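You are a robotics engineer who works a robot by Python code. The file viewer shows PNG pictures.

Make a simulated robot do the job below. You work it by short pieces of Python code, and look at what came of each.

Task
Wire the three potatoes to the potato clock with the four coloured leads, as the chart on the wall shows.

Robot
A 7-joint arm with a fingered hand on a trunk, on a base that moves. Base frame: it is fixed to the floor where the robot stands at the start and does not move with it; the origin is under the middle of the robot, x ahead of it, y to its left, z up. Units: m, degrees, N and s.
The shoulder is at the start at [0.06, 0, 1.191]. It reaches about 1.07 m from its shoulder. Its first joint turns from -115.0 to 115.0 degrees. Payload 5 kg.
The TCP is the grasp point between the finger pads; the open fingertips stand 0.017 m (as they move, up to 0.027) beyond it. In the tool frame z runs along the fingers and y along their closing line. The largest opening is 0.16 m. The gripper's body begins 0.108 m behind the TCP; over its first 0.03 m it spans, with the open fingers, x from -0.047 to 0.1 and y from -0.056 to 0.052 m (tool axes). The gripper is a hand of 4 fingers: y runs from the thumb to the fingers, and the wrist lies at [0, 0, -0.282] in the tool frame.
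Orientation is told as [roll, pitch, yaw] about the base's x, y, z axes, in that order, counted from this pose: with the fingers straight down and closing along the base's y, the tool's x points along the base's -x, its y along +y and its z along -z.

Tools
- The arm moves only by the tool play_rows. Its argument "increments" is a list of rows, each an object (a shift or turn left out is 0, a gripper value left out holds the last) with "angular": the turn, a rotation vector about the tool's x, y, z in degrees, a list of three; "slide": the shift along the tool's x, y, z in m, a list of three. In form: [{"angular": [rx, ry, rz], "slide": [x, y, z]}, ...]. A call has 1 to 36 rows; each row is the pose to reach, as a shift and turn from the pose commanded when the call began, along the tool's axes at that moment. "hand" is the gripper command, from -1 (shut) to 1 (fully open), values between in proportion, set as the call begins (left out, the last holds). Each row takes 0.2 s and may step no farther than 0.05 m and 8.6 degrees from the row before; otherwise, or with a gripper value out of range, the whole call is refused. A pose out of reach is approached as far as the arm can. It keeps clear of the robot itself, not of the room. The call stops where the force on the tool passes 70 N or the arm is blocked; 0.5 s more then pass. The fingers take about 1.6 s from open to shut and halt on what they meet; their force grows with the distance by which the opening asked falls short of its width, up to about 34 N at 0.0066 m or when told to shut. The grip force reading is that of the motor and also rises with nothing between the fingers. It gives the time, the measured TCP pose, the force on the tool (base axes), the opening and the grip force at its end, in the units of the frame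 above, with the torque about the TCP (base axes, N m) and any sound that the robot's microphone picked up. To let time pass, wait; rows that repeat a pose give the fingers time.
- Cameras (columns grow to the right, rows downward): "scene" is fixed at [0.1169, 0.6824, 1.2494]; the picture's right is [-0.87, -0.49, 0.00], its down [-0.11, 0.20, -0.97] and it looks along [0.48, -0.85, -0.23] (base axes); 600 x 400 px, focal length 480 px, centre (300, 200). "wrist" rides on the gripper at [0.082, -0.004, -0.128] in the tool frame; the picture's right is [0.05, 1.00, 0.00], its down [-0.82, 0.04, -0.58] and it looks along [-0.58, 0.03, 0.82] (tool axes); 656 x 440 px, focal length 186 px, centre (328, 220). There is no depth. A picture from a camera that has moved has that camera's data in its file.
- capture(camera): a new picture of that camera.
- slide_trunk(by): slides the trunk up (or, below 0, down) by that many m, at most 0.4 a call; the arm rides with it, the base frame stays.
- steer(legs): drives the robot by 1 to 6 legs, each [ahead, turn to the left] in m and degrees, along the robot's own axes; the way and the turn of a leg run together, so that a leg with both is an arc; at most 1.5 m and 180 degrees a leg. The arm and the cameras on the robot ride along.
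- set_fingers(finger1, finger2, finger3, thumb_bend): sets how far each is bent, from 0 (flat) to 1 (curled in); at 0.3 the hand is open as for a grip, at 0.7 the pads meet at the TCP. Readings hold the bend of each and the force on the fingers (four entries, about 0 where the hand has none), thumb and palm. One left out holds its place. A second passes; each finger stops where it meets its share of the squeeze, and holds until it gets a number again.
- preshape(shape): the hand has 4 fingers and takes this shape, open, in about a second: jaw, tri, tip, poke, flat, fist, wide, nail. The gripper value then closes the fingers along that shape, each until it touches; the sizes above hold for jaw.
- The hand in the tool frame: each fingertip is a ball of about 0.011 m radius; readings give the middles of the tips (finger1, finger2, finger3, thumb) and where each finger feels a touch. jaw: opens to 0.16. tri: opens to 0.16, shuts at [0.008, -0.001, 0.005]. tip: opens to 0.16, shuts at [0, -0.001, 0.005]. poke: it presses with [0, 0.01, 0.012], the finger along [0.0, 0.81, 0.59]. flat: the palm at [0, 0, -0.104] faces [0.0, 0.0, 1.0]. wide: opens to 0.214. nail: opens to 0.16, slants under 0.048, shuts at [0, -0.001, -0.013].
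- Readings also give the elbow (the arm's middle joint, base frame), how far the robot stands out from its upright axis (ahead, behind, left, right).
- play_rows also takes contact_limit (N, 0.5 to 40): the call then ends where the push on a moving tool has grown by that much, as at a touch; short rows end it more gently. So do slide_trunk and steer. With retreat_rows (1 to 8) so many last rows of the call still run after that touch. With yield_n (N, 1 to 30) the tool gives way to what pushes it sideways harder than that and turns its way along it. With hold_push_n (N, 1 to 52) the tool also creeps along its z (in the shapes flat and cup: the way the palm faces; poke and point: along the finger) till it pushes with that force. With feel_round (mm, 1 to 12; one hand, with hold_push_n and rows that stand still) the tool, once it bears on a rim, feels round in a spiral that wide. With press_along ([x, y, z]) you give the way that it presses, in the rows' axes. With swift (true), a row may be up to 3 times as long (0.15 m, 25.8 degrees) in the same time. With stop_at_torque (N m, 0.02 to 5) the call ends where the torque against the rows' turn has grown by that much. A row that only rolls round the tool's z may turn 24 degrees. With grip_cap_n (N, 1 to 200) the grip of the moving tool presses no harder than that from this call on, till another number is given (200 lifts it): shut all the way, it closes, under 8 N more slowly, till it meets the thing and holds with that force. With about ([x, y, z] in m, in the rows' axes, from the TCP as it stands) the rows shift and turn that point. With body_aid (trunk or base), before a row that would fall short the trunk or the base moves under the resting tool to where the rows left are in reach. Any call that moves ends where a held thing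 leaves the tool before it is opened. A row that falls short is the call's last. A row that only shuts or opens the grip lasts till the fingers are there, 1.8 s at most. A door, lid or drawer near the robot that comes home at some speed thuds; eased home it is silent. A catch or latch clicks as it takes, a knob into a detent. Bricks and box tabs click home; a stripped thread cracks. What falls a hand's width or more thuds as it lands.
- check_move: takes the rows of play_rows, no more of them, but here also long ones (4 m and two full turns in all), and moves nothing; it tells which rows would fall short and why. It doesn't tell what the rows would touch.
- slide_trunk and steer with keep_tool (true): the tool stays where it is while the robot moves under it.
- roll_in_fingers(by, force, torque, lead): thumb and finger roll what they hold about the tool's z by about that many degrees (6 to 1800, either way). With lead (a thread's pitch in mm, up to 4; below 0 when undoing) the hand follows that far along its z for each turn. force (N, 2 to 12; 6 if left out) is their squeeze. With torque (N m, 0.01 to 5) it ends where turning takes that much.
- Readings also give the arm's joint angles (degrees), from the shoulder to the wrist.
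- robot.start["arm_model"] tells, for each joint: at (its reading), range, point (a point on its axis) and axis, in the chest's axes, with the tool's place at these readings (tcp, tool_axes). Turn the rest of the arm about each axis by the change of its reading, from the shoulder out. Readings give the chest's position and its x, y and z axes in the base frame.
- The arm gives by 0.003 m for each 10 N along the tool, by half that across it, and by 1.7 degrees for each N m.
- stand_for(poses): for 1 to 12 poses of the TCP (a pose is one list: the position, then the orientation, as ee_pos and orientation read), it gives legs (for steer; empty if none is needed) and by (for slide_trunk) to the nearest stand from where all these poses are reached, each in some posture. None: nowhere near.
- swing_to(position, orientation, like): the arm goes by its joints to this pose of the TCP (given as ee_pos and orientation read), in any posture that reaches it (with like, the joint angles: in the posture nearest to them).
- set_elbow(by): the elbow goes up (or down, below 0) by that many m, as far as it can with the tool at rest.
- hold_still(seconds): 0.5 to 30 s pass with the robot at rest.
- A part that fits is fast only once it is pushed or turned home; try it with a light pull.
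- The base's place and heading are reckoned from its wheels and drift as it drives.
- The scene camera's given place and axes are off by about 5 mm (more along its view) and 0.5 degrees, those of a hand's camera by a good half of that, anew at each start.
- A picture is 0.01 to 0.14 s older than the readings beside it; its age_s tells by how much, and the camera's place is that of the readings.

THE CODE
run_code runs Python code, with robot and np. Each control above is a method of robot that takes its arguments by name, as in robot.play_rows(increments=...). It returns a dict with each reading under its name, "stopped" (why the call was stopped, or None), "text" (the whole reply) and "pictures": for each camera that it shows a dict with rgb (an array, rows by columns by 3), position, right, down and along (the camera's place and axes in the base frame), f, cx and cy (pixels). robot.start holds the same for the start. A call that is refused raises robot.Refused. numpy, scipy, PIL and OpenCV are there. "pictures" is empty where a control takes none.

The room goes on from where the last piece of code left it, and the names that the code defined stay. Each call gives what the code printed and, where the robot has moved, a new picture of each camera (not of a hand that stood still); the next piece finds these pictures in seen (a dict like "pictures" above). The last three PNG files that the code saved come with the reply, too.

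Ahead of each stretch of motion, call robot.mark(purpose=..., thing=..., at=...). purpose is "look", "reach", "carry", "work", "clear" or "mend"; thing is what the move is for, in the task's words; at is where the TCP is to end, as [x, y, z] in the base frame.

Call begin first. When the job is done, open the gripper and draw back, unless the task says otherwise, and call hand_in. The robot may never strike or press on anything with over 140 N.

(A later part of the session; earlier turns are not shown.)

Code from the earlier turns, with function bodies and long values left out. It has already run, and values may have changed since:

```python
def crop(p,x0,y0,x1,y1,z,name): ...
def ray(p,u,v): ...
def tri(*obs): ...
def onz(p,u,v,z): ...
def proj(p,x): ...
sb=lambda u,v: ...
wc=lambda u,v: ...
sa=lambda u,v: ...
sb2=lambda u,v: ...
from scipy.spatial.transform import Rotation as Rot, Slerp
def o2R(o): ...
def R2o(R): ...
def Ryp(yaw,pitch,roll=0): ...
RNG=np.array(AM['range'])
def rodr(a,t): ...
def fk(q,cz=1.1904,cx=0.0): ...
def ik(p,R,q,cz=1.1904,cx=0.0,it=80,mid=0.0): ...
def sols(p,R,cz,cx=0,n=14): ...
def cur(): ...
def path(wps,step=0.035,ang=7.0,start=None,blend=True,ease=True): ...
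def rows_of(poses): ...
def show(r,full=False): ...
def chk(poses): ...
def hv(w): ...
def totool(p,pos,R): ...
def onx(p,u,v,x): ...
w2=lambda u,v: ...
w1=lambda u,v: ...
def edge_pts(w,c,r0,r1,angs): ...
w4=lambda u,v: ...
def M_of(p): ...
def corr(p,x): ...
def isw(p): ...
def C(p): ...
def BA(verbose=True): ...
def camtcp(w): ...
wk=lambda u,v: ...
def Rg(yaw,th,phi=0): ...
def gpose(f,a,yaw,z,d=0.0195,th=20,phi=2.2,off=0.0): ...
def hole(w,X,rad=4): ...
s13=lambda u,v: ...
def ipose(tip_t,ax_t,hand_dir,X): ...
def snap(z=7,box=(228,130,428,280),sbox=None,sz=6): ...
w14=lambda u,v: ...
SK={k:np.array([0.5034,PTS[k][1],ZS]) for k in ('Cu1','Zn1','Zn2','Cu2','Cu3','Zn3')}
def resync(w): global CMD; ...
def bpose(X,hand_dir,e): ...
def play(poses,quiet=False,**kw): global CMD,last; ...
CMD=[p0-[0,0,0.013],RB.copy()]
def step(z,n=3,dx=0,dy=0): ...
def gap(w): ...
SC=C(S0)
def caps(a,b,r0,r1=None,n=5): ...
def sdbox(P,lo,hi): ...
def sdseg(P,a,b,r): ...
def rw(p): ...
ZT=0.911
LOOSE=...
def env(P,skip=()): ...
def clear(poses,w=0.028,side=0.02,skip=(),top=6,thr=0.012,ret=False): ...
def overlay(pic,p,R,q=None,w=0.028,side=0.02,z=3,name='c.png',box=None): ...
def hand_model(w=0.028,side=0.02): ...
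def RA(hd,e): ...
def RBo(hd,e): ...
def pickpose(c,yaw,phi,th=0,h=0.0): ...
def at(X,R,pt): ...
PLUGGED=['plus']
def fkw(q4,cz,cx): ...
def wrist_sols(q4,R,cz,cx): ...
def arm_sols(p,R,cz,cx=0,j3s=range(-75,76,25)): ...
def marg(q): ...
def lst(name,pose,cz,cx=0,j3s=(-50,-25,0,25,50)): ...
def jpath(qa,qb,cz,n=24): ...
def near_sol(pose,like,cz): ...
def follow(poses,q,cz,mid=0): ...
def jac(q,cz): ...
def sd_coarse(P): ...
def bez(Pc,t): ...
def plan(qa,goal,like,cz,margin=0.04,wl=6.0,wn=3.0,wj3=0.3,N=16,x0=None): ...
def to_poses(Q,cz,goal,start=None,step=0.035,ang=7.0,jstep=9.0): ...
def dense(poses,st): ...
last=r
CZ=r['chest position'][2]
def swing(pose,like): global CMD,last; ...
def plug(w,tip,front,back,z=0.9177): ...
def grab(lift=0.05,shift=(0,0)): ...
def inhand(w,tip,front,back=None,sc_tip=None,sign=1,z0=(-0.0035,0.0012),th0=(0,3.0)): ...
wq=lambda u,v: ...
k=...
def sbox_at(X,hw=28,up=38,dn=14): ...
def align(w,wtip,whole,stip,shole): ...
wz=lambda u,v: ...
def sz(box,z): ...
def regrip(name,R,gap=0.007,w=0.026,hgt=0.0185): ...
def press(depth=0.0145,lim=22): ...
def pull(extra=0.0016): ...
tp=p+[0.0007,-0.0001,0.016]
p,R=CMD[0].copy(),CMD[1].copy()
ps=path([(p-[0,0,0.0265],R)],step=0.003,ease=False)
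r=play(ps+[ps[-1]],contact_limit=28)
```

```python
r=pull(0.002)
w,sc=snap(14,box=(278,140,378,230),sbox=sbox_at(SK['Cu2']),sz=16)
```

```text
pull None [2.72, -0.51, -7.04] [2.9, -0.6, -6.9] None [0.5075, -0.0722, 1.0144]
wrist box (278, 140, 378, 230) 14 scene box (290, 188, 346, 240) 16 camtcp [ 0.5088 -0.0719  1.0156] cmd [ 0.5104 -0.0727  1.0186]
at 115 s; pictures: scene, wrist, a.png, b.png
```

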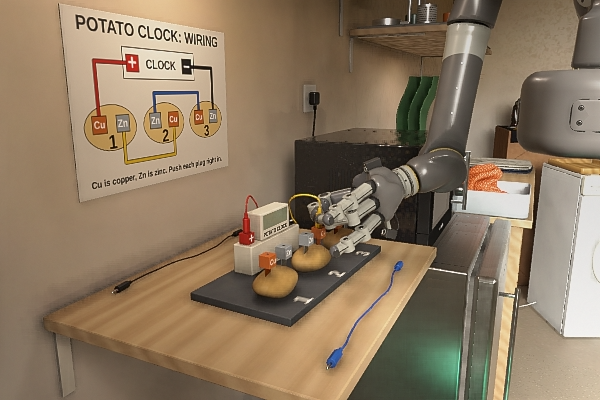

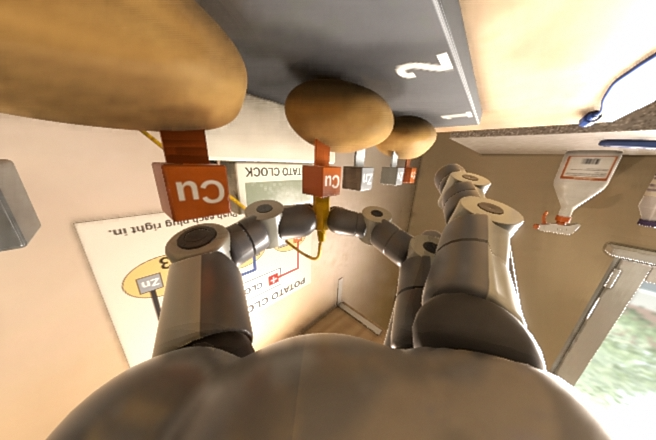

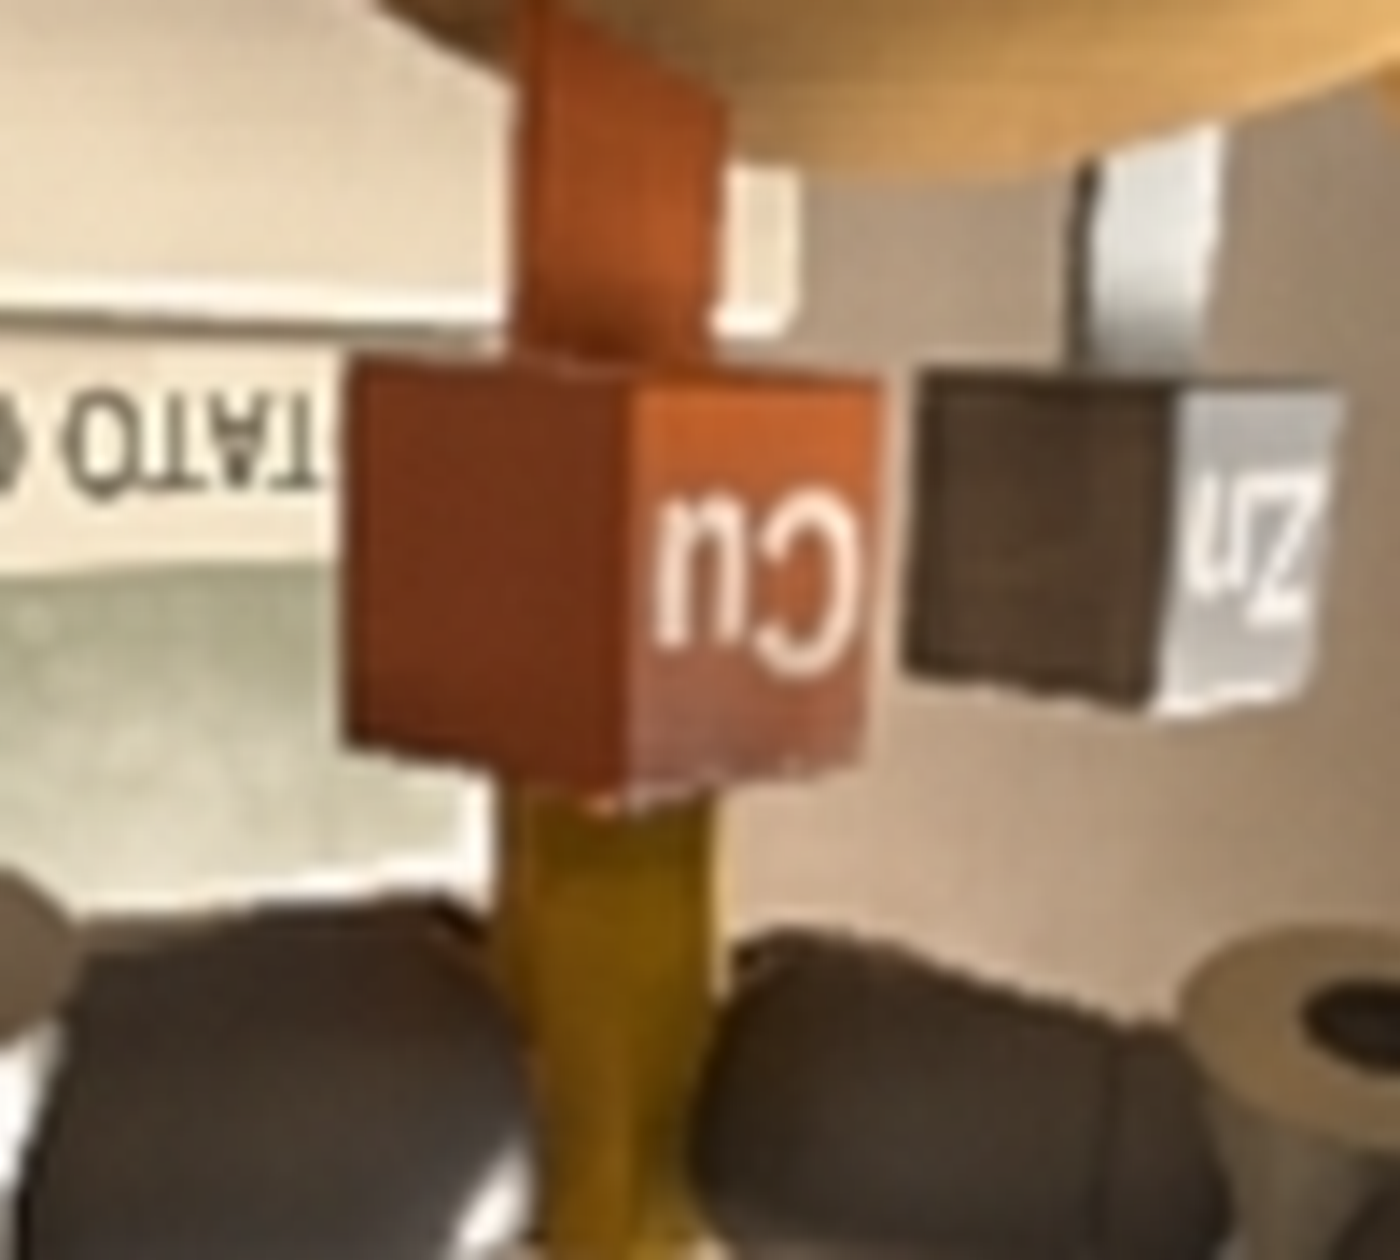

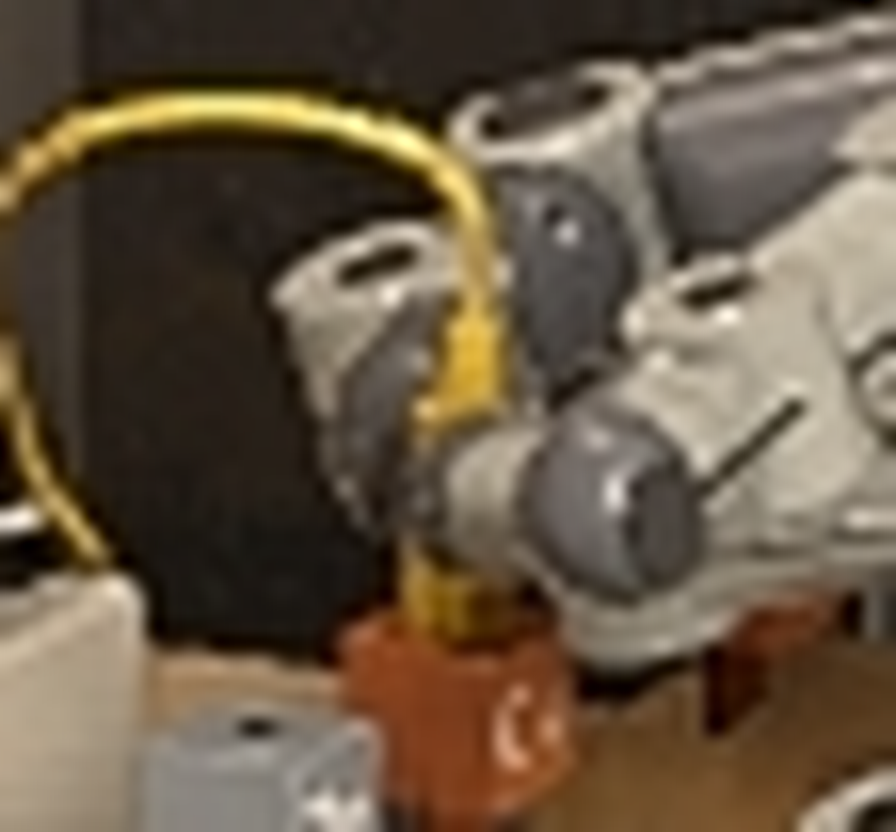

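```python
PLUGGED.append('Cu2') if 'Cu2' not in PLUGGED else None
print(LOOSE, PLUGGED)
```

```text
{'blkL': ([0.7567, 0.185, 0.9175], [0.759, 0.14, 0.9175]), 'blkR': ([0.774, -0.222, 0.9175], [0.77, -0.18, 0.9175]), 'yF': ([0.788, -0.289, 0.9175], [0.742, -0.29, 0.9175]), 'bluR': (array([ 0.3786, -0.1943,  0.9177]), array([ 0.3738, -0.1451,  0.9177])), 'bluL': ([0.342, 0.203, 0.9175], [0.347, 0.16, 0.9175])} ['plus', 'Cu2']
at 115 s; pictures: none, as the robot has not moved
```

```python
qn=np.array(last['joint angles']);p,R=CMD[0].copy(),CMD[1].copy()
hdv=lambda hd:np.array([np.cos(np.radians(hd)),np.sin(np.radians(hd)),0])
p0=p-[0,0,0.002]
ret=path([(p0+hdv(228)*0.035+[0,0,0.008],R),(p0+hdv(228)*0.07+[-0.01,0,0.075],RA(228,28))],start=(p0,R),step=0.025)
clear(ret,w=0.027,skip=('pCu2',),thr=0.02)
fo=follow(dense(ret,(p0,R)),qn,CZ);q1=fo[-1][0];print(q1.round(),all(o for _,o in fo))
gp=pickpose((0.345,0.18),97,1);hov=(gp[0]+[0,0,0.045],gp[1])
qb=near_sol(hov,np.array([-5,55,25,133,-108,24,-69.]),CZ);print(qb.round())
jp=jpath(q1,qb,CZ);clear(jp,thr=0.05)
for (pp,RR) in jp[::3]: print(pp.round(3),RR[:,2].round(2))
Q=plan(q1,hov,[-5,55,25,133,-108,24,-69],CZ,margin=0.085,wn=1,wj3=1)
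for q in Q[::20]: print(q.round(),fk(q,CZ)[0].round(3))
```

```text
thumb/cCu3 16mm@0  thumbtip/cCu2 16mm@0  f2tip/cCu2 17mm@0
[ 58.  46.   5. 128. -87. -71. -63.] True
[ -7.  46.  25. 136. -91.  20. -82.]
thumb/cZn1 -14mm@12  thumb/cCu1 -11mm@13  thumb/pCu2 -9mm@5  thumbtip/cZn1 -8mm@12  thumbtip/pCu2 -8mm@4  thumbtip/cCu1 -5mm@13
[ 0.454 -0.125  1.092] [ 0.59  0.66 -0.47]
[ 0.473 -0.069  1.06 ] [ 0.48  0.66 -0.58]
[ 0.478 -0.014  1.032] [ 0.36  0.64 -0.68]
[0.47  0.038 1.006] [ 0.24  0.58 -0.78]
[0.452 0.084 0.985] [ 0.13  0.5  -0.86]
[0.426 0.121 0.969] [ 0.04  0.38 -0.92]
[0.396 0.15  0.958] [-0.01  0.25 -0.97]
[0.364 0.171 0.954] [-0.03  0.1  -0.99]
[ 58.  46.   5. 128. -87. -71. -63.] [ 0.454 -0.125  1.092]
[ 54.  38.  23. 135. -80. -50. -52.] [ 0.52  -0.009  1.131]
[ 48.  32.  35. 138. -73. -32. -63.] [0.533 0.075 1.144]
[ 40.  28.  42. 139. -68. -17. -84.] [0.523 0.132 1.142]
[  32.   27.   44.  138.  -66.   -4. -107.] [0.502 0.168 1.131]
[  24.   27.   44.  137.  -67.    7. -122.] [0.475 0.189 1.112]
[  17.   30.   42.  137.  -71.   15. -128.] [0.446 0.196 1.085]
[  10.   34.   39.  137.  -77.   21. -123.] [0.418 0.194 1.052]
[   4.   39.   35.  137.  -84.   25. -110.] [0.39  0.187 1.017]
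[ -2.  43.  31. 137. -90.  25. -93.] [0.363 0.18  0.983]
[ -6.  47.  26. 136. -91.  21. -82.] [0.344 0.18  0.955]
at 115 s; pictures: none, as the robot has not moved
```

```python
print(RNG.T)
TIPB=np.array([-0.032,-0.0025,-0.003]);TIPA=np.array([0.032,-0.0025,-0.003])
mid=(np.array([0.39,0.03,1.11]),Rot.from_matrix([RA(228,28),hov[1]]).mean().as_matrix())
ps=path([mid,(hov[0]+[0,-0.02,0.05],hov[1]),hov],start=ret[-1])
clear(ps,thr=0.03)
fo=follow(dense(ps,ret[-1]),q1,CZ)
for q,ok in fo[::4]+[fo[-1]]: print(q.round(),ok)
Z2=at(SK['Zn2']+[0,0,0.008],RBo(130,3),TIPB)
lst('Zn2B',Z2,CZ);lst('bluL',hov,CZ)
```

```text
[[-112.  -18. -147.    2. -164. -164. -172.]
 [ 112.  155.  147.  147.  164.  164.  172.]]
clear
[ 57.  44.   4. 130. -88. -69. -65.] True
[ 50.  37.   4. 136. -89. -61. -70.] True
[ 43.  30.   4. 142. -91. -52. -73.] True
[ 35.  23.   6. 147. -93. -42. -72.] False
[ 27.  19.   9. 147. -95. -31. -71.] False
[ 18.  20.  13. 147. -96. -18. -70.] False
[   4.   24.   13.  147. -104.   -8.  -61.] False
[ -27.   29.   -6.  144. -117.  -10.  -39.] True
[ -42.   37.  -13.  139. -121.  -11.  -28.] True
[ -37.   43.   -5.  136. -119.   -5.  -32.] True
Zn2B      [-106,113,-50,122,0,27,-148] [-65,80,-25,122,-97,68,-95] [-34,73,0,122,-131,108,-109] X[-2,80,25,122,166,167,-161]
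Zn2B      X[-106,113,-50,122,-166,-27,46] [-65,80,-25,122,120,-68,122] [-34,73,0,122,117,-108,140] X[-2,80,25,122,139,-167,173]
bluL      [-82,62,-50,136,83,51,114] [-57,46,-25,136,81,21,121] [-32,42,0,136,9,3,-166] [-7,46,25,136,-91,20,-82] [18,62,50,136,-109,50,-90]
bluL      [-82,62,-50,136,-70,-51,-40] [-57,46,-25,136,-88,-21,-49] X[-32,42,0,136,-169,-3,16] [-7,46,25,136,99,-20,109] [18,62,50,136,97,-50,116]
at 115 s; pictures: none, as the robot has not moved
```

```python
for qa in ([45,36,15,137,-88,-50,-66],[35,33,22,138,-88,-35,-70],[28,33,25,139,-88,-24,-73]):
    qa=np.array(qa,float);pa=fk(qa,CZ)[:2];print(qa,pa[0].round(3),pa[1][:,2].round(2))
    ps=path([(p0+hdv(228)*0.035+[0,0,0.008],R),(p0+hdv(228)*0.065+[-0.005,0,0.065],RA(226,26)),pa],start=(p0,R),step=0.03)
    clear(ps,w=0.027,skip=('pCu2',),thr=0.03)
    fo=follow(dense(ps,(p0,R)),qn,CZ);qa2=fo[-1][0];print(qa2.round(),all(o for _,o in fo))
    jp=jpath(qa2,qb,CZ);clear(jp,thr=0.06)
    print(np.array([pp for pp,_ in jp[::4]]).round(3).tolist())
```

```text
[ 45.  36.  15. 137. -88. -50. -66.] [0.471 0.011 1.103] [ 0.39  0.67 -0.63]
thumb/cCu3 14mm@0  thumbtip/cCu2 18mm@0  f2tip/cCu2 19mm@0  thumbtip/cCu3 21mm@0  thumb/cZn3 24mm@0
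[ 41.  35.  10. 137. -86. -53. -66.] True
thumb/cCu1 15mm@12  thumbtip/cCu1 18mm@12  thumb/cZn1 30mm@9  thumbtip/cZn1 36mm@9  f2tip/bluL 38mm@22  thumbtip/bluL 39mm@23
[[0.471, 0.011, 1.103], [0.464, 0.056, 1.063], [0.447, 0.096, 1.028], [0.424, 0.128, 0.999], [0.395, 0.153, 0.977], [0.366, 0.171, 0.961]]
[ 35.  33.  22. 138. -88. -35. -70.] [0.477 0.087 1.095] [ 0.29  0.61 -0.74]
thumb/cCu3 14mm@0  thumbtip/cCu2 18mm@0  f2tip/cCu2 19mm@0  thumbtip/cCu3 21mm@0  thumb/cZn3 24mm@0
[ 28.  32.  15. 138. -85. -40. -70.] True
thumb/cCu1 34mm@10  thumbtip/bluL 39mm@23  f2tip/bluL 39mm@22  thumbtip/cCu1 39mm@10  thumbtip/table 45mm@23  f2tip/table 46mm@23
[[0.477, 0.087, 1.095], [0.461, 0.115, 1.061], [0.44, 0.138, 1.03], [0.416, 0.156, 1.003], [0.389, 0.169, 0.981], [0.363, 0.177, 0.964]]
[ 28.  33.  25. 139. -88. -24. -73.] [0.459 0.127 1.075] [ 0.21  0.54 -0.82]
thumb/cCu3 14mm@0  thumbtip/cCu2 18mm@0  f2tip/cCu2 19mm@0  thumbtip/cCu3 21mm@0  thumb/cZn3 24mm@0
[ 20.  31.  16. 139. -84. -29. -72.] True
thumbtip/bluL 39mm@23  f2tip/bluL 39mm@23  thumbtip/table 45mm@23  f2tip/table 46mm@23  thumb/cCu1 47mm@8  thumbtip/cCu1 52mm@8
[[0.459, 0.127, 1.075], [0.442, 0.143, 1.047], [0.423, 0.157, 1.021], [0.402, 0.167, 0.999], [0.381, 0.174, 0.98], [0.359, 0.178, 0.964]]
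at 115 s; pictures: none, as the robot has not moved
```

```python
robot.mark(purpose='clear',thing='yellow lead plug in Cu2',at=[float(v) for v in p0+hdv(228)*0.065+[-0.005,0,0.065]])
k=next(i for i,(pp,_) in enumerate(ps) if pp[2]>1.085)
r=play([(p0,R)]*2+ps[:k+1]+ps[k+1:],hand=hv(0.028),quiet=True)
print(r['stopped'],r.get('heard'),r['joint angles'])
if not r['stopped']:
    robot.mark(purpose='reach',thing='blue lead, left plug',at=[float(v) for v in hov[0]])
    qa2=np.array(r['joint angles']);clear(jpath(qa2,qb,CZ),thr=0.05)
    if clear(jpath(qa2,qb,CZ),ret=True)[0][1][0]>0.03:
        swing(hov,qb)
w,sc=snap()
```

```text
Traceback (most recent call last):
  File "code77", line 2, in <module>
    k=next(i for i,(pp,_) in enumerate(ps) if pp[2]>1.085)
StopIteration
at 115 s; pictures: none, as the robot has not moved
```

```python
ps=path([(p0+hdv(228)*0.035+[0,0,0.008],R),(p0+hdv(228)*0.065+[-0.005,0,0.075],RA(226,26)),pa],start=(p0,R),step=0.03)
clear(ps,w=0.028,skip=('pCu2',),thr=0.03)
robot.mark(purpose='clear',thing='yellow lead plug in Cu2',at=[float(v) for v in pa[0]])
r=play([(p0,R)]*2+ps,hand=hv(0.028),quiet=True)
print(r['stopped'],r.get('heard'),r['joint angles'])
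if not r['stopped']:
    robot.mark(purpose='reach',thing='blue lead, left plug',at=[float(v) for v in hov[0]])
    qa2=np.array(r['joint angles']);clear(jpath(qa2,qb,CZ),thr=0.05)
    if clear(jpath(qa2,qb,CZ),ret=True)[0][1][0]>0.03:
        swing(hov,qb)
w,sc=snap()
```

```text
thumb/cCu3 14mm@0  thumbtip/cCu2 18mm@0  f2tip/cCu2 20mm@0  thumbtip/cCu3 20mm@0  thumb/cZn3 24mm@0
None None [19.4, 31.4, 15.8, 139.0, -84.0, -30.0, -71.6]
thumbtip/bluL 39mm@23  f2tip/bluL 39mm@23  thumbtip/table 45mm@23  f2tip/table 46mm@23  thumb/cCu1 46mm@8
stopped: None
clock 120.7; ee_pos [0.344, 0.1807, 0.9549]; orientation [0.8, -0.2, 97.1]; wrist_force [-0.1, 0.4, 0.5]; moment [-0.01, 0.01, 0.02]; gripper_width 0.0275; grasp_force 0.0; bend [0.02, 0.68, 0.02, 0.53]; finger forces [0.1, 0.0, 0.0, 0.1, 0.0, 0.0]; fingertips [[0.0303, 0.1238, -0.0151], [0.0002, 0.0239, -0.0109], [-0.0299, 0.1237, -0.0147], [-0.0004, -0.0266, -0.0149]]; joint angles [-8.3, 46.2, 23.7, 136.2, -92.0, 19.0, -79.5]
wrist box (228, 130, 428, 280) 7 scene box (269, 269, 409, 389) 6 camtcp [0.3442 0.1803 0.9551] cmd [0.3434 0.1798 0.9551]
at 121 s; pictures: scene, wrist, a.png, b.png
```

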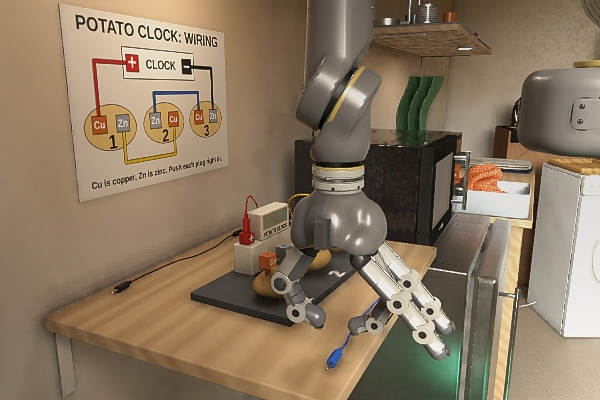

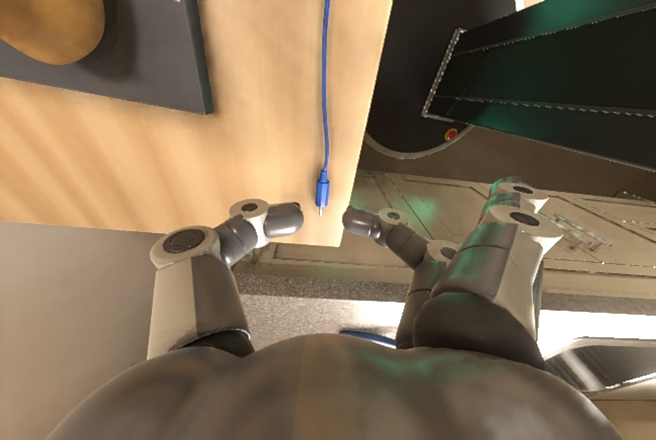

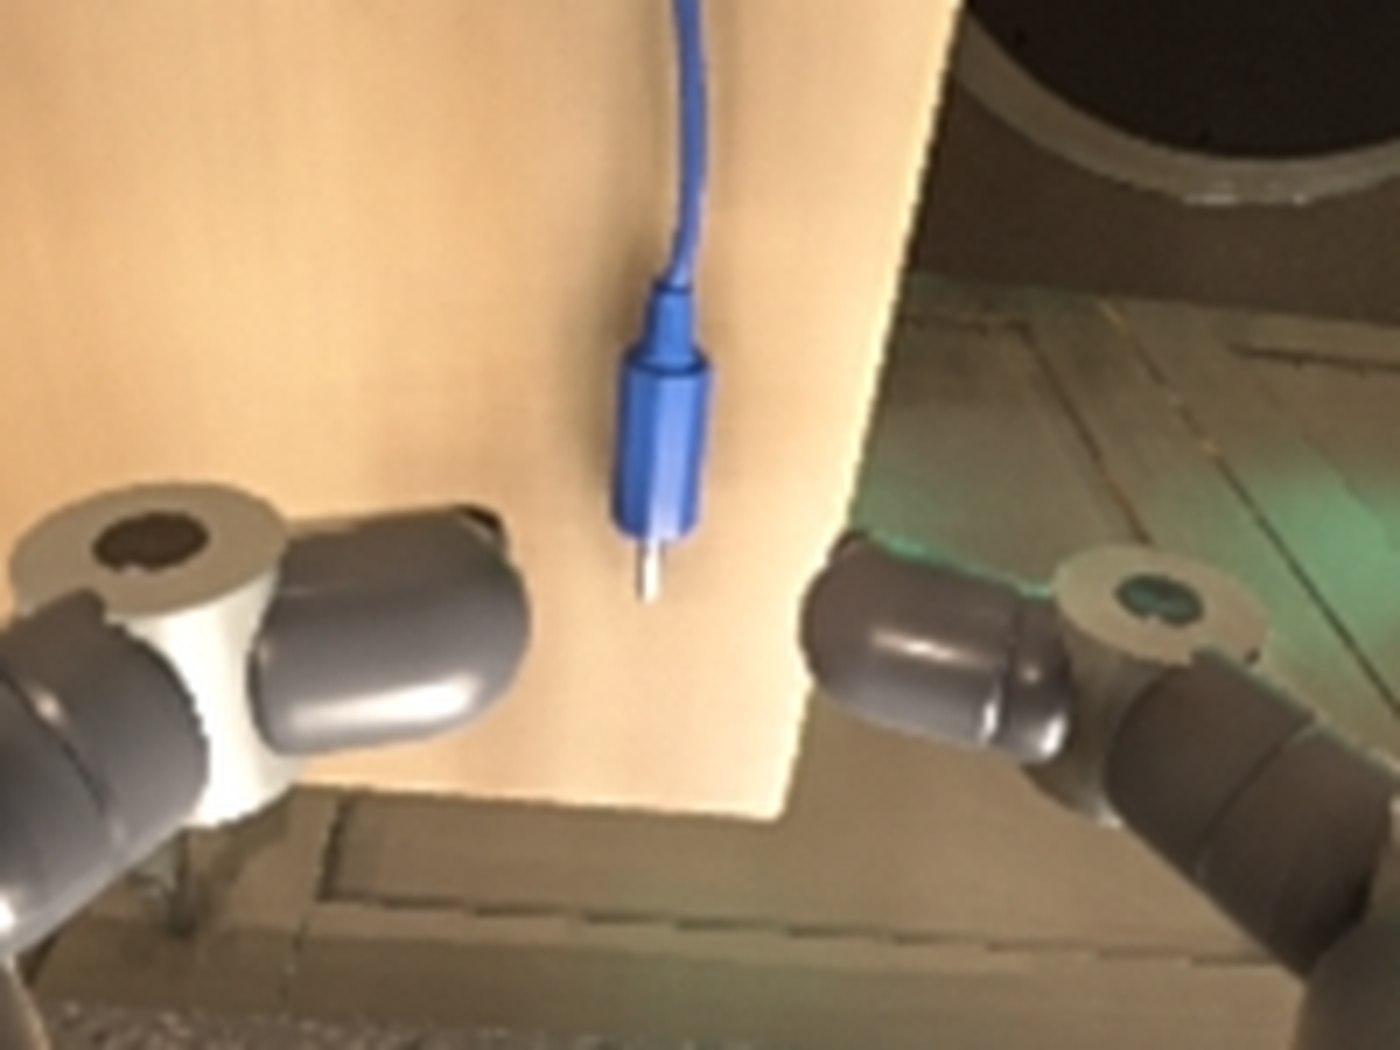

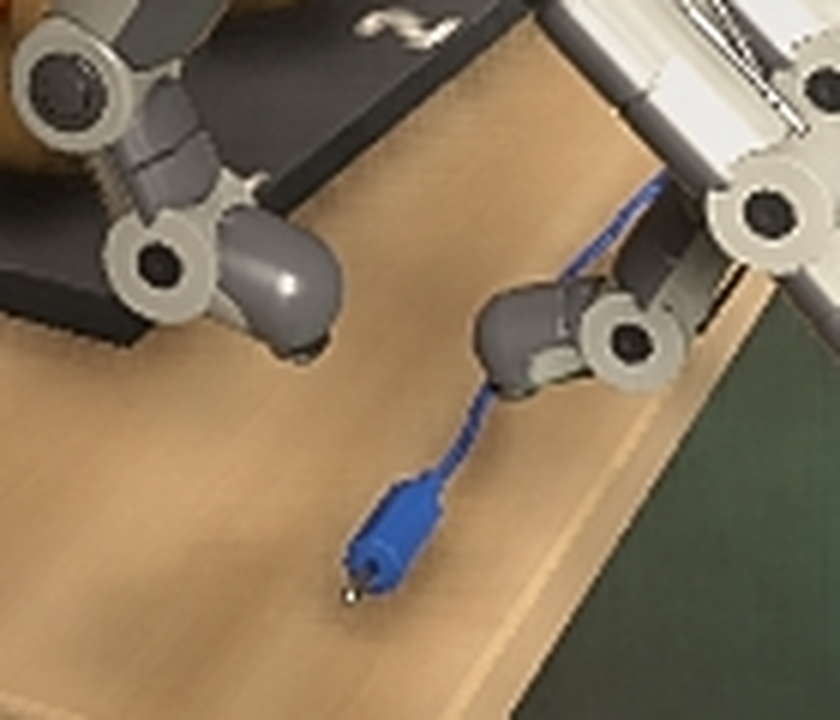

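```python
t_,f_,b_,a_,yaw=plug(w,wk(648,601),wk(656,519),wk(666,356))
print(onz(C(w),*wk(845,560),ZT),onz(C(w),*wk(890,340),ZT))
yb=(yaw+180)%360;gp=pickpose(f_-a_*0.0165,yb,1);print(gp[0],yb)
clear(gp,skip=('bluL',),thr=0.03)
```

```text
tip [0.3428 0.2113 0.9177] front [0.3439 0.1968 0.9177] back [0.3465 0.1714 0.9177] pin 0.0145 body 0.0255 yawA -84.8
[0.3131 0.2031 0.911 ] [0.3156 0.1667 0.911 ]
[0.3438 0.1802 0.9101] 95.23849039869509
thumbtip/table 0mm@0  f2tip/table 1mm@0  thumb/table 8mm@0  f2/table 16mm@0
at 121 s; pictures: none, as the robot has not moved
```

```python
def pick(gp,thing,lift=0.04,shift=(0,0)):
    robot.mark(purpose='reach',thing=thing,at=[float(v) for v in gp[0]])
    r=play(path([(gp[0]+[0,0,0.005],gp[1])],step=0.015,ease=False),quiet=True)
    if r['stopped']: show(r);return r
    r=play(path([(gp[0]-[0,0,0.001],gp[1])],step=0.002,ease=False),contact_limit=2.5,quiet=True)
    print('down',r['stopped'],r['ee_pos'],r['wrist_force'])
    robot.mark(purpose='carry',thing=thing,at=[float(v) for v in gp[0]+[shift[0],shift[1],lift]])
    return grab(lift,shift)
r=pick(gp,'blue lead, left plug',lift=0.04,shift=(0,-0.012))
w,sc=snap(14,box=(278,165,378,255))
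```

```text
down stopped in row 3: the force on the tool changed by as much as was asked; the commanded pose now lies on the row's line, as far along as the tool got [0.343, 0.1801, 0.9115] [-0.1, 0.1, 0.5]
stopped: None
clock 124.7; ee_pos [0.344, 0.1794, 0.9103]; orientation [0.9, -0.1, 95.3]; wrist_force [0.2, -0.3, 0.4]; moment [0.02, -0.02, -0.02]; gripper_width 0.0064; grasp_force 9.9; bend [0.12, 0.74, 0.12, 0.58]; finger forces [0.1, 7.9, 0.0, 0.0, 8.3, 0.0]; fingertips [[0.0302, 0.1127, -0.0045], [0.0005, 0.0108, -0.0122], [-0.0293, 0.1126, -0.0051], [-0.0003, -0.0182, -0.015]]; joint angles [-9.5, 53.9, 21.3, 132.9, -108.1, 19.8, -64.0]
   touch [None, [-0.0001, 0.0042, -0.0095], None, [0.0006, -0.0076, -0.0113]]
   joints allow a turn about the tool's z of [290.0, -180.0]
stopped: None
clock 126.2; ee_pos [0.3449, 0.1668, 0.9509]; orientation [0.9, -0.2, 95.3]; wrist_force [-0.2, -0.9, -0.2]; moment [0.01, -0.02, 0.02]; gripper_width 0.0053; grasp_force 20.3; bend [0.27, 0.74, 0.27, 0.87]; finger forces [0.0, 15.3, 0.1, 0.0, 15.7, 0.0]; fingertips [[0.03, 0.0953, 0.0053], [0.0005, 0.0108, -0.0122], [-0.03, 0.0954, 0.004], [0.0003, -0.017, -0.0154]]; joint angles [-8.4, 46.2, 21.2, 136.6, -94.2, 17.0, -76.1]
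   touch [None, [0.0, 0.0039, -0.0093], None, [-0.0007, -0.0078, -0.0108]]
   joints allow a turn about the tool's z of [290.0, -90.0]
wrist box (278, 165, 378, 255) 14 scene box (272, 267, 412, 387) 6 camtcp [0.3463 0.1686 0.951 ] cmd [0.344  0.1674 0.9503]
at 126 s; pictures: scene, wrist, a.png, b.png
```

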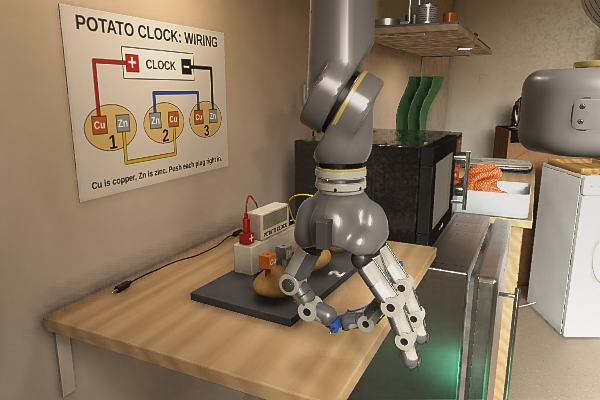

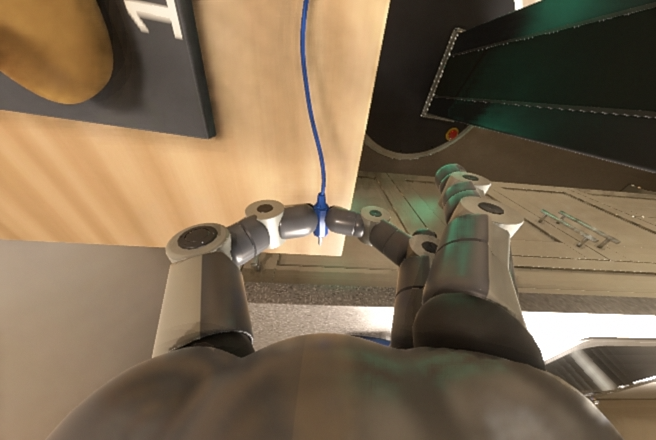

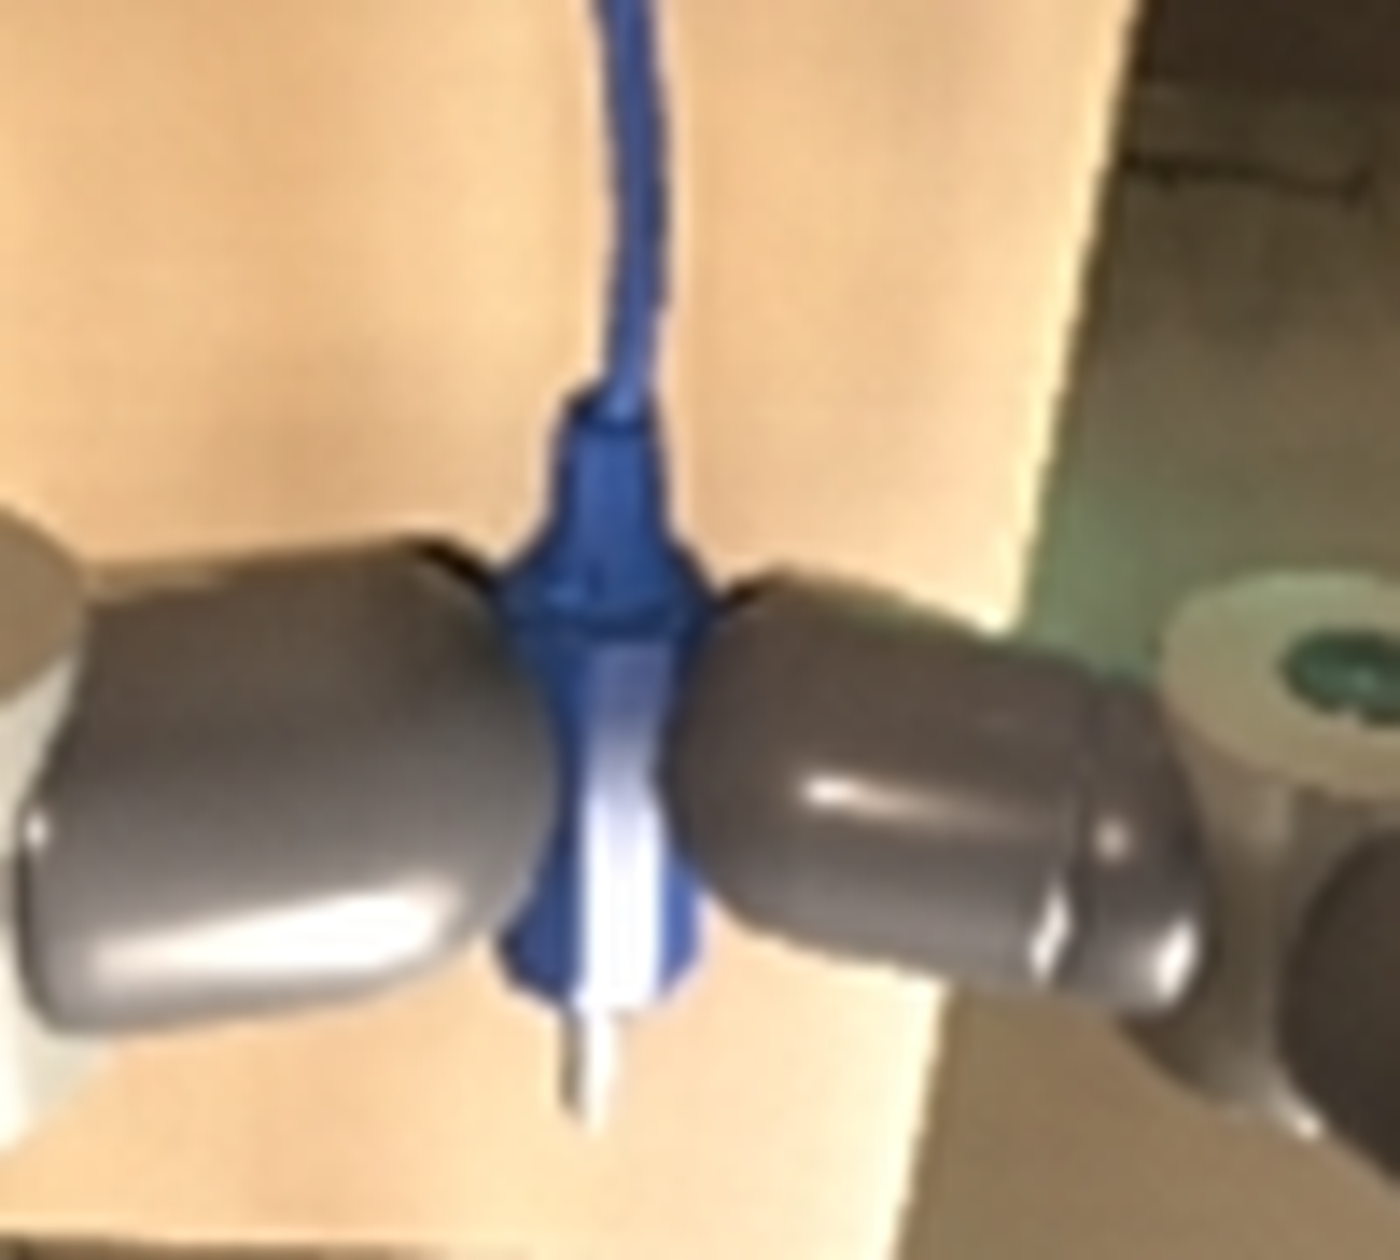

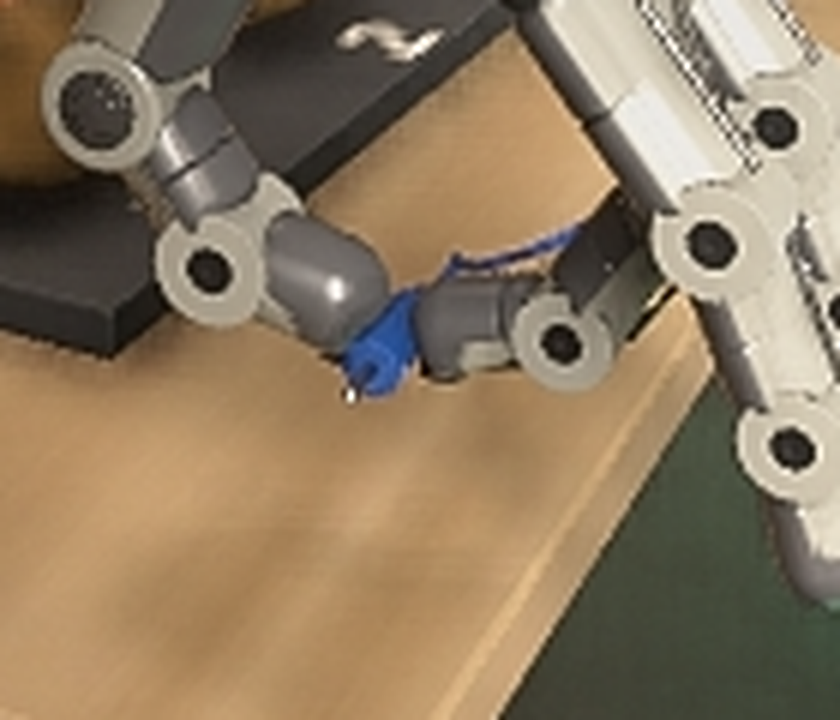

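```python
wb=lambda u,v:np.array([278+u/14,165+v/14])
TIP,ax=inhand(w,wb(590,1125),wb(600,945),wb(607,632),sc_tip=np.array([272+350/6,267+395/6]),sign=-1)
LOOSE.pop('bluL',None)
Z2=at(SK['Zn2']+[0,0,0.008],RBo(130,3),TIP)
st=tuple(CMD);qn=np.array(last['joint angles'])
m1=(np.array([0.37,0.09,1.04]),Rg(108,35))
m2=(Z2[0]+[-0.03,0.022,0.035],RBo(128,10))
ps=path([m1,m2,Z2],step=0.03);clear(ps,w=0.006,thr=0.03,top=10)
fo=follow(dense(ps,st),qn,CZ)
for q,ok in fo[::5]+[fo[-1]]: print(q.round(),ok)
print(len(ps),[round(float((pp+RR@TIP)[2]),3) for pp,RR in ps])
chk(ps)
```

```text
front [-0.017  -0.0018 -0.0076] tip [-0.0313 -0.0016 -0.0079] theta -1.2 skew 0.5 res [ 1.   0.3  0.  -0.   0.1 -1.  -2.9  1.4 -3.1 -0.4  0.2]
thumb/cZn1 20mm@15  thumbtip/cZn2 28mm@15  palm/cCu1 28mm@15  f2tip/pCu2 28mm@15  f2tip/cZn2 29mm@15
[ -9.  45.  22. 137. -90.  20. -81.] True
[-13.  42.  23. 136. -82.  34. -96.] True
[ -19.   40.   22.  136.  -80.   47. -104.] True
[ -26.   40.   18.  135.  -84.   58. -108.] True
[ -32.   43.   12.  134.  -92.   67. -107.] True
[ -38.   49.    6.  133. -100.   74. -106.] True
[ -44.   56.   -2.  132. -108.   81. -104.] True
[ -47.   66.   -9.  128. -114.   87. -102.] True
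[ -47.   75.  -12.  122. -116.   89. -100.] True
16 [0.965, 0.977, 0.99, 1.002, 1.014, 1.025, 1.03, 1.031, 1.033, 1.035, 1.037, 1.04, 1.042, 1.035, 1.017, 1.008]
every row is in reach
fingertips at the last pose, as now bent (base frame): [[0.439, -0.11, 1.069], [0.492, -0.042, 1.04], [0.437, -0.107, 1.009], [0.511, -0.021, 1.04]]
at 126 s; pictures: scene, wrist
```

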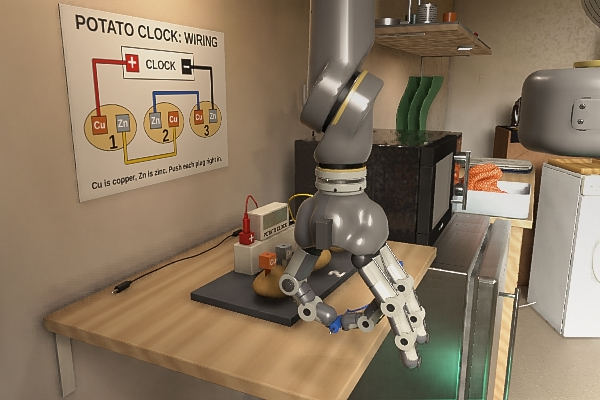

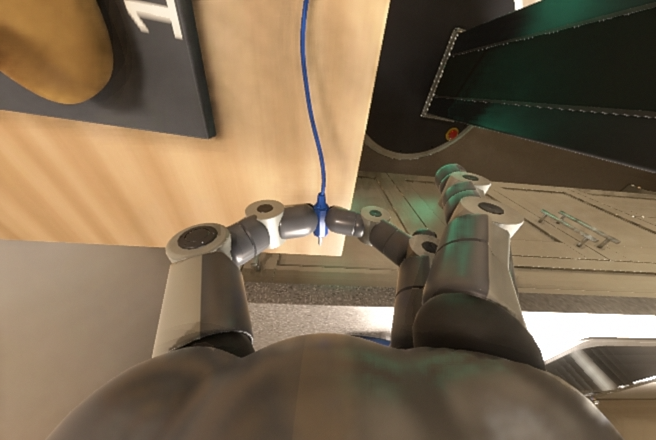

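```python
TIP=np.array([-0.0313,-0.002,-0.0072])
Z2=at(SK['Zn2']+[0,0,0.008],RBo(130,3),TIP)
m2=(Z2[0]+[-0.03,0.022,0.03],RBo(128,10))
ps=path([m1,m2,Z2],step=0.03)
robot.mark(purpose='carry',thing='blue lead, left plug to Zn2',at=[float(v) for v in Z2[0]])
r=play(ps)
sb=sbox_at(SK['Zn2'])
w,sc=snap(14,box=(278,190,378,280),sbox=sb,sz=18)
```

```text
stopped: None
clock 129.6; ee_pos [0.5077, -0.0422, 1.0405]; orientation [0.6, 87.1, 130.4]; wrist_force [0.3, 0.8, -0.3]; moment [0.01, 0.03, -0.04]; gripper_width 0.0049; grasp_force 19.8; bend [0.27, 0.74, 0.27, 0.87]; finger forces [0.0, 15.2, 0.0, 0.0, 15.3, 0.0]; fingertips [[0.03, 0.0953, 0.0053], [0.0005, 0.0108, -0.0122], [-0.03, 0.0954, 0.004], [0.0003, -0.017, -0.0154]]; joint angles [-48.1, 74.8, -12.2, 121.7, -115.3, 88.8, -100.4]
   touch [None, [0.0002, 0.0039, -0.0109], None, [0.0001, -0.0079, -0.0108]]
   joints allow a turn about the tool's z of [300.0, -70.0]
wrist box (278, 190, 378, 280) 14 scene box (278, 195, 334, 247) 18 camtcp [ 0.51   -0.0419  1.0394] cmd [ 0.5075 -0.0435  1.0389]
at 130 s; pictures: scene, wrist, a.png, b.png
```

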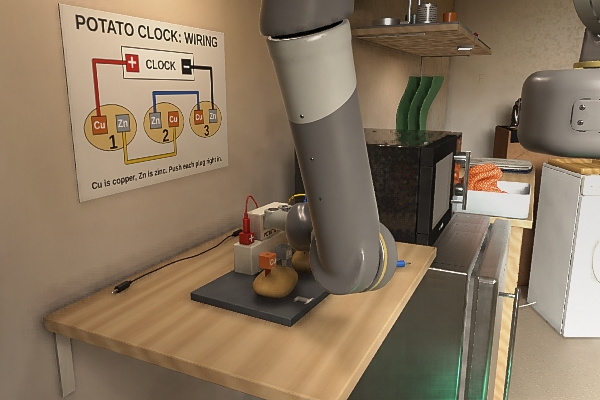

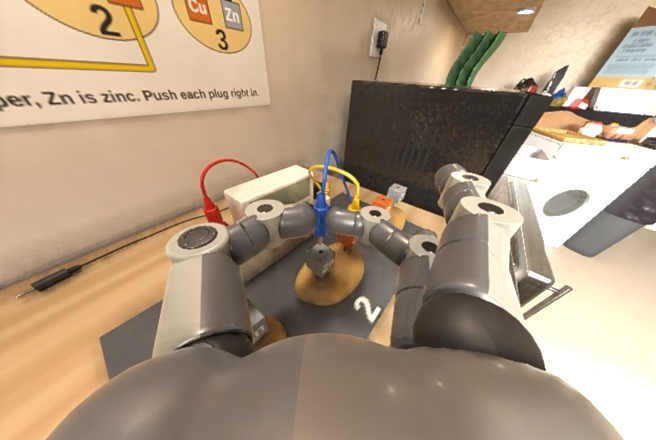

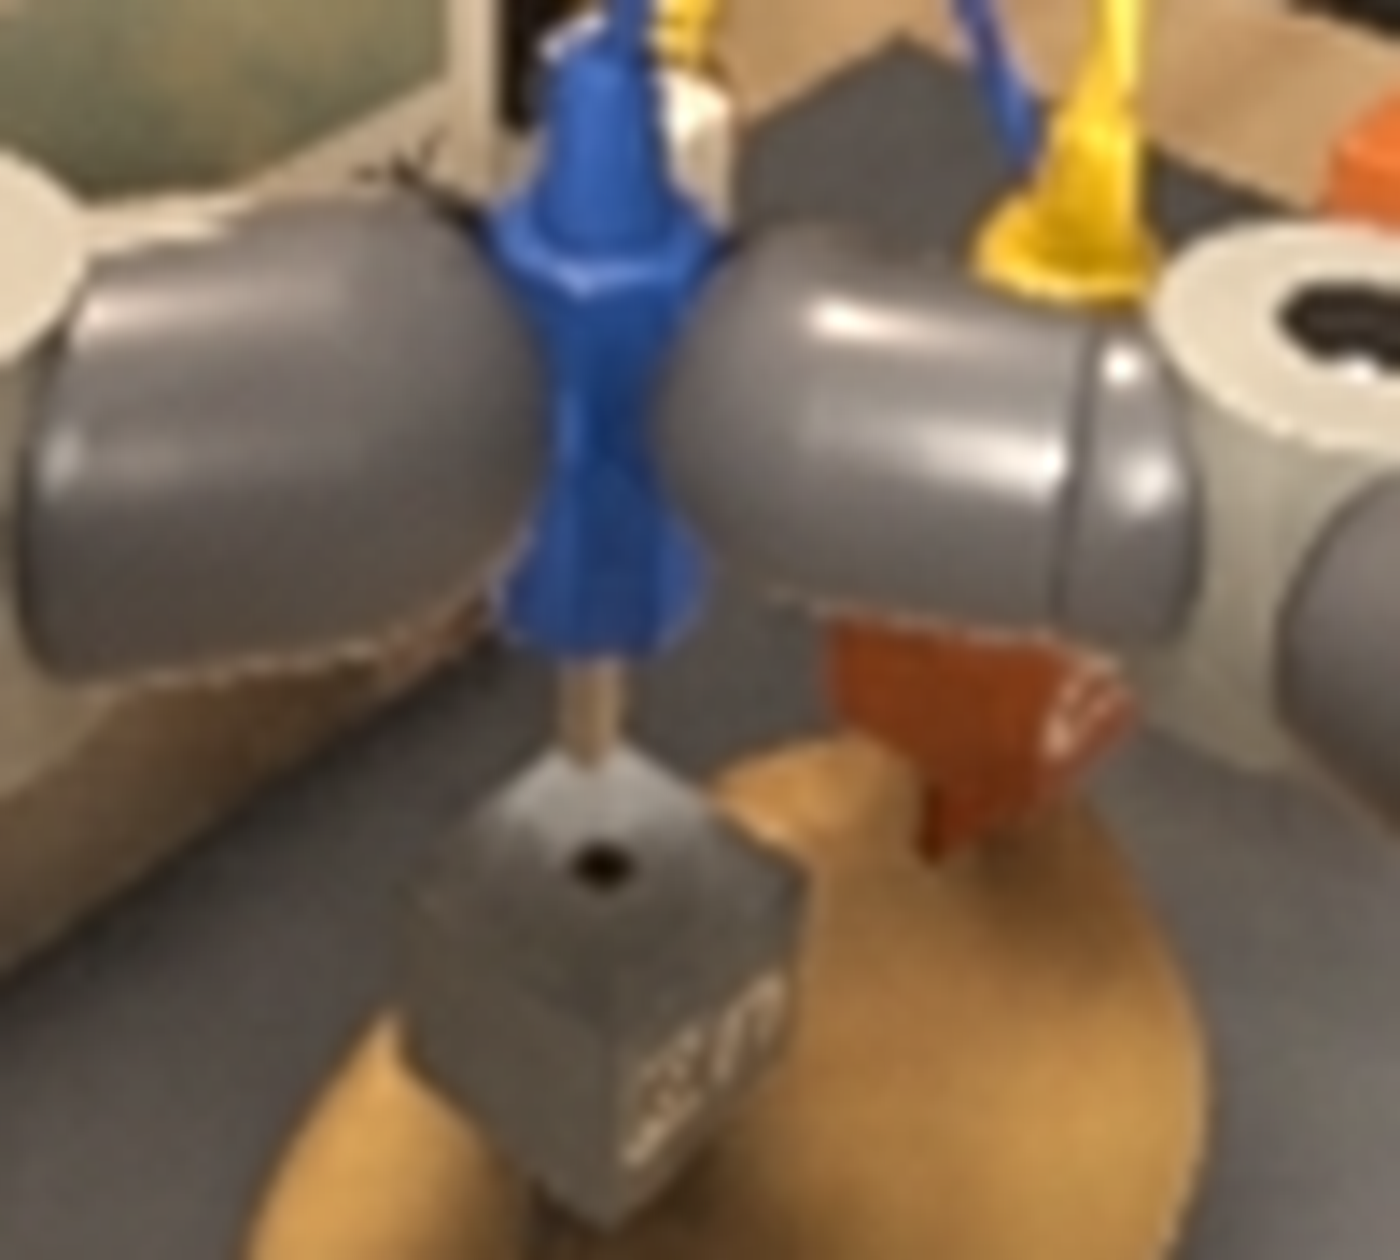

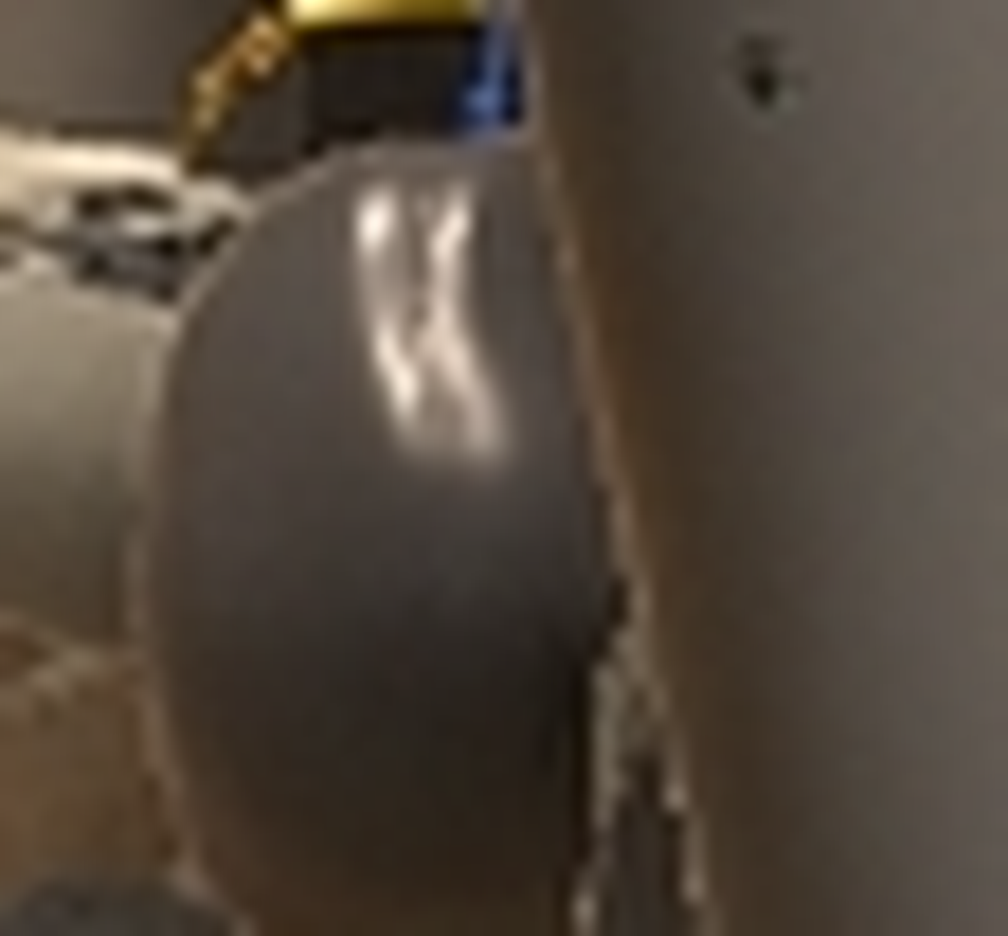

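```python
pp=np.array([0.3463,0.1686,0.951]);RR=o2R([0.9,-0.2,95.3]);ss_=sz((272,267),6)
for nm,pt,uv in(('thumb',[0.0003,-0.017,-0.0154],(338,293)),('f2',[0.0005,0.0108,-0.0122],(460,325))):
    print(nm,np.array(proj(SC,pp+RR@np.array(pt)))-np.array(ss_(*uv)))
for z in(-0.003,-0.005,-0.0075):
    print(z,'front',np.array(proj(SC,pp+RR@np.array([-0.017+(z+0.0076)*-0.83,-0.0018,z])))-np.array(ss_(370,368)),'tip',np.array(proj(SC,pp+RR@np.array([-0.0313+(z+0.0076)*-0.93,-0.0016,z])))-np.array(ss_(350,395)))
wc=lambda u,v:np.array([278+u/14,190+v/14])
for z0 in((-0.0035,0.0012),(-0.007,0.01)):
    T_,a_=inhand(w,wc(590,770),wc(600,590),wc(598,290),sign=-1,z0=z0)
    Tw=w['tcp'][0]+w['tcp'][1]@T_;H=onz(C(w),*wc(603,866),1.0);print('tip',Tw,'hole',H,(Tw-H)*1000,'in tool',w['tcp'][1].T@(Tw-H)*1000)
crop(w,270,130,420,250,9,'c.png')
```

```text
thumb [-2.8995 -0.8681]
f2 [-2.4844 -0.1313]
-0.003 front [-2.8258  5.1836] tip [-3.6145  6.2342]
-0.005 front [-2.3561  3.0919] tip [-3.0677  4.0089]
-0.0075 front [-1.7715  0.4876] tip [-2.3875  1.2406]
front [-0.02   -0.002  -0.0037] tip [-0.0343 -0.0019 -0.0038] theta -0.5 skew 0.4 res [ 0.3 -0.4 -0.6  0.5  0.6 -0.2 -0.  -0.2  0.1]
tip [ 0.5079 -0.0365  1.0053] hole [ 0.5049 -0.0343  1.    ] [ 3.04   -2.1193  5.2651] in tool [ 5.4385 -0.968   3.3076]
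front [-0.0182 -0.002  -0.0059] tip [-0.0325 -0.0019 -0.0058] theta 0.4 skew 0.4 res [ 0.3 -0.3 -0.6  0.5  0.6 -0.2  0.1  0.1  0.1]
tip [ 0.5067 -0.035   1.0071] hole [ 0.5049 -0.0343  1.    ] [ 1.8308 -0.6893  7.1491] in tool [ 7.2257 -0.9608  1.3423]
at 130 s; pictures: c.png
```

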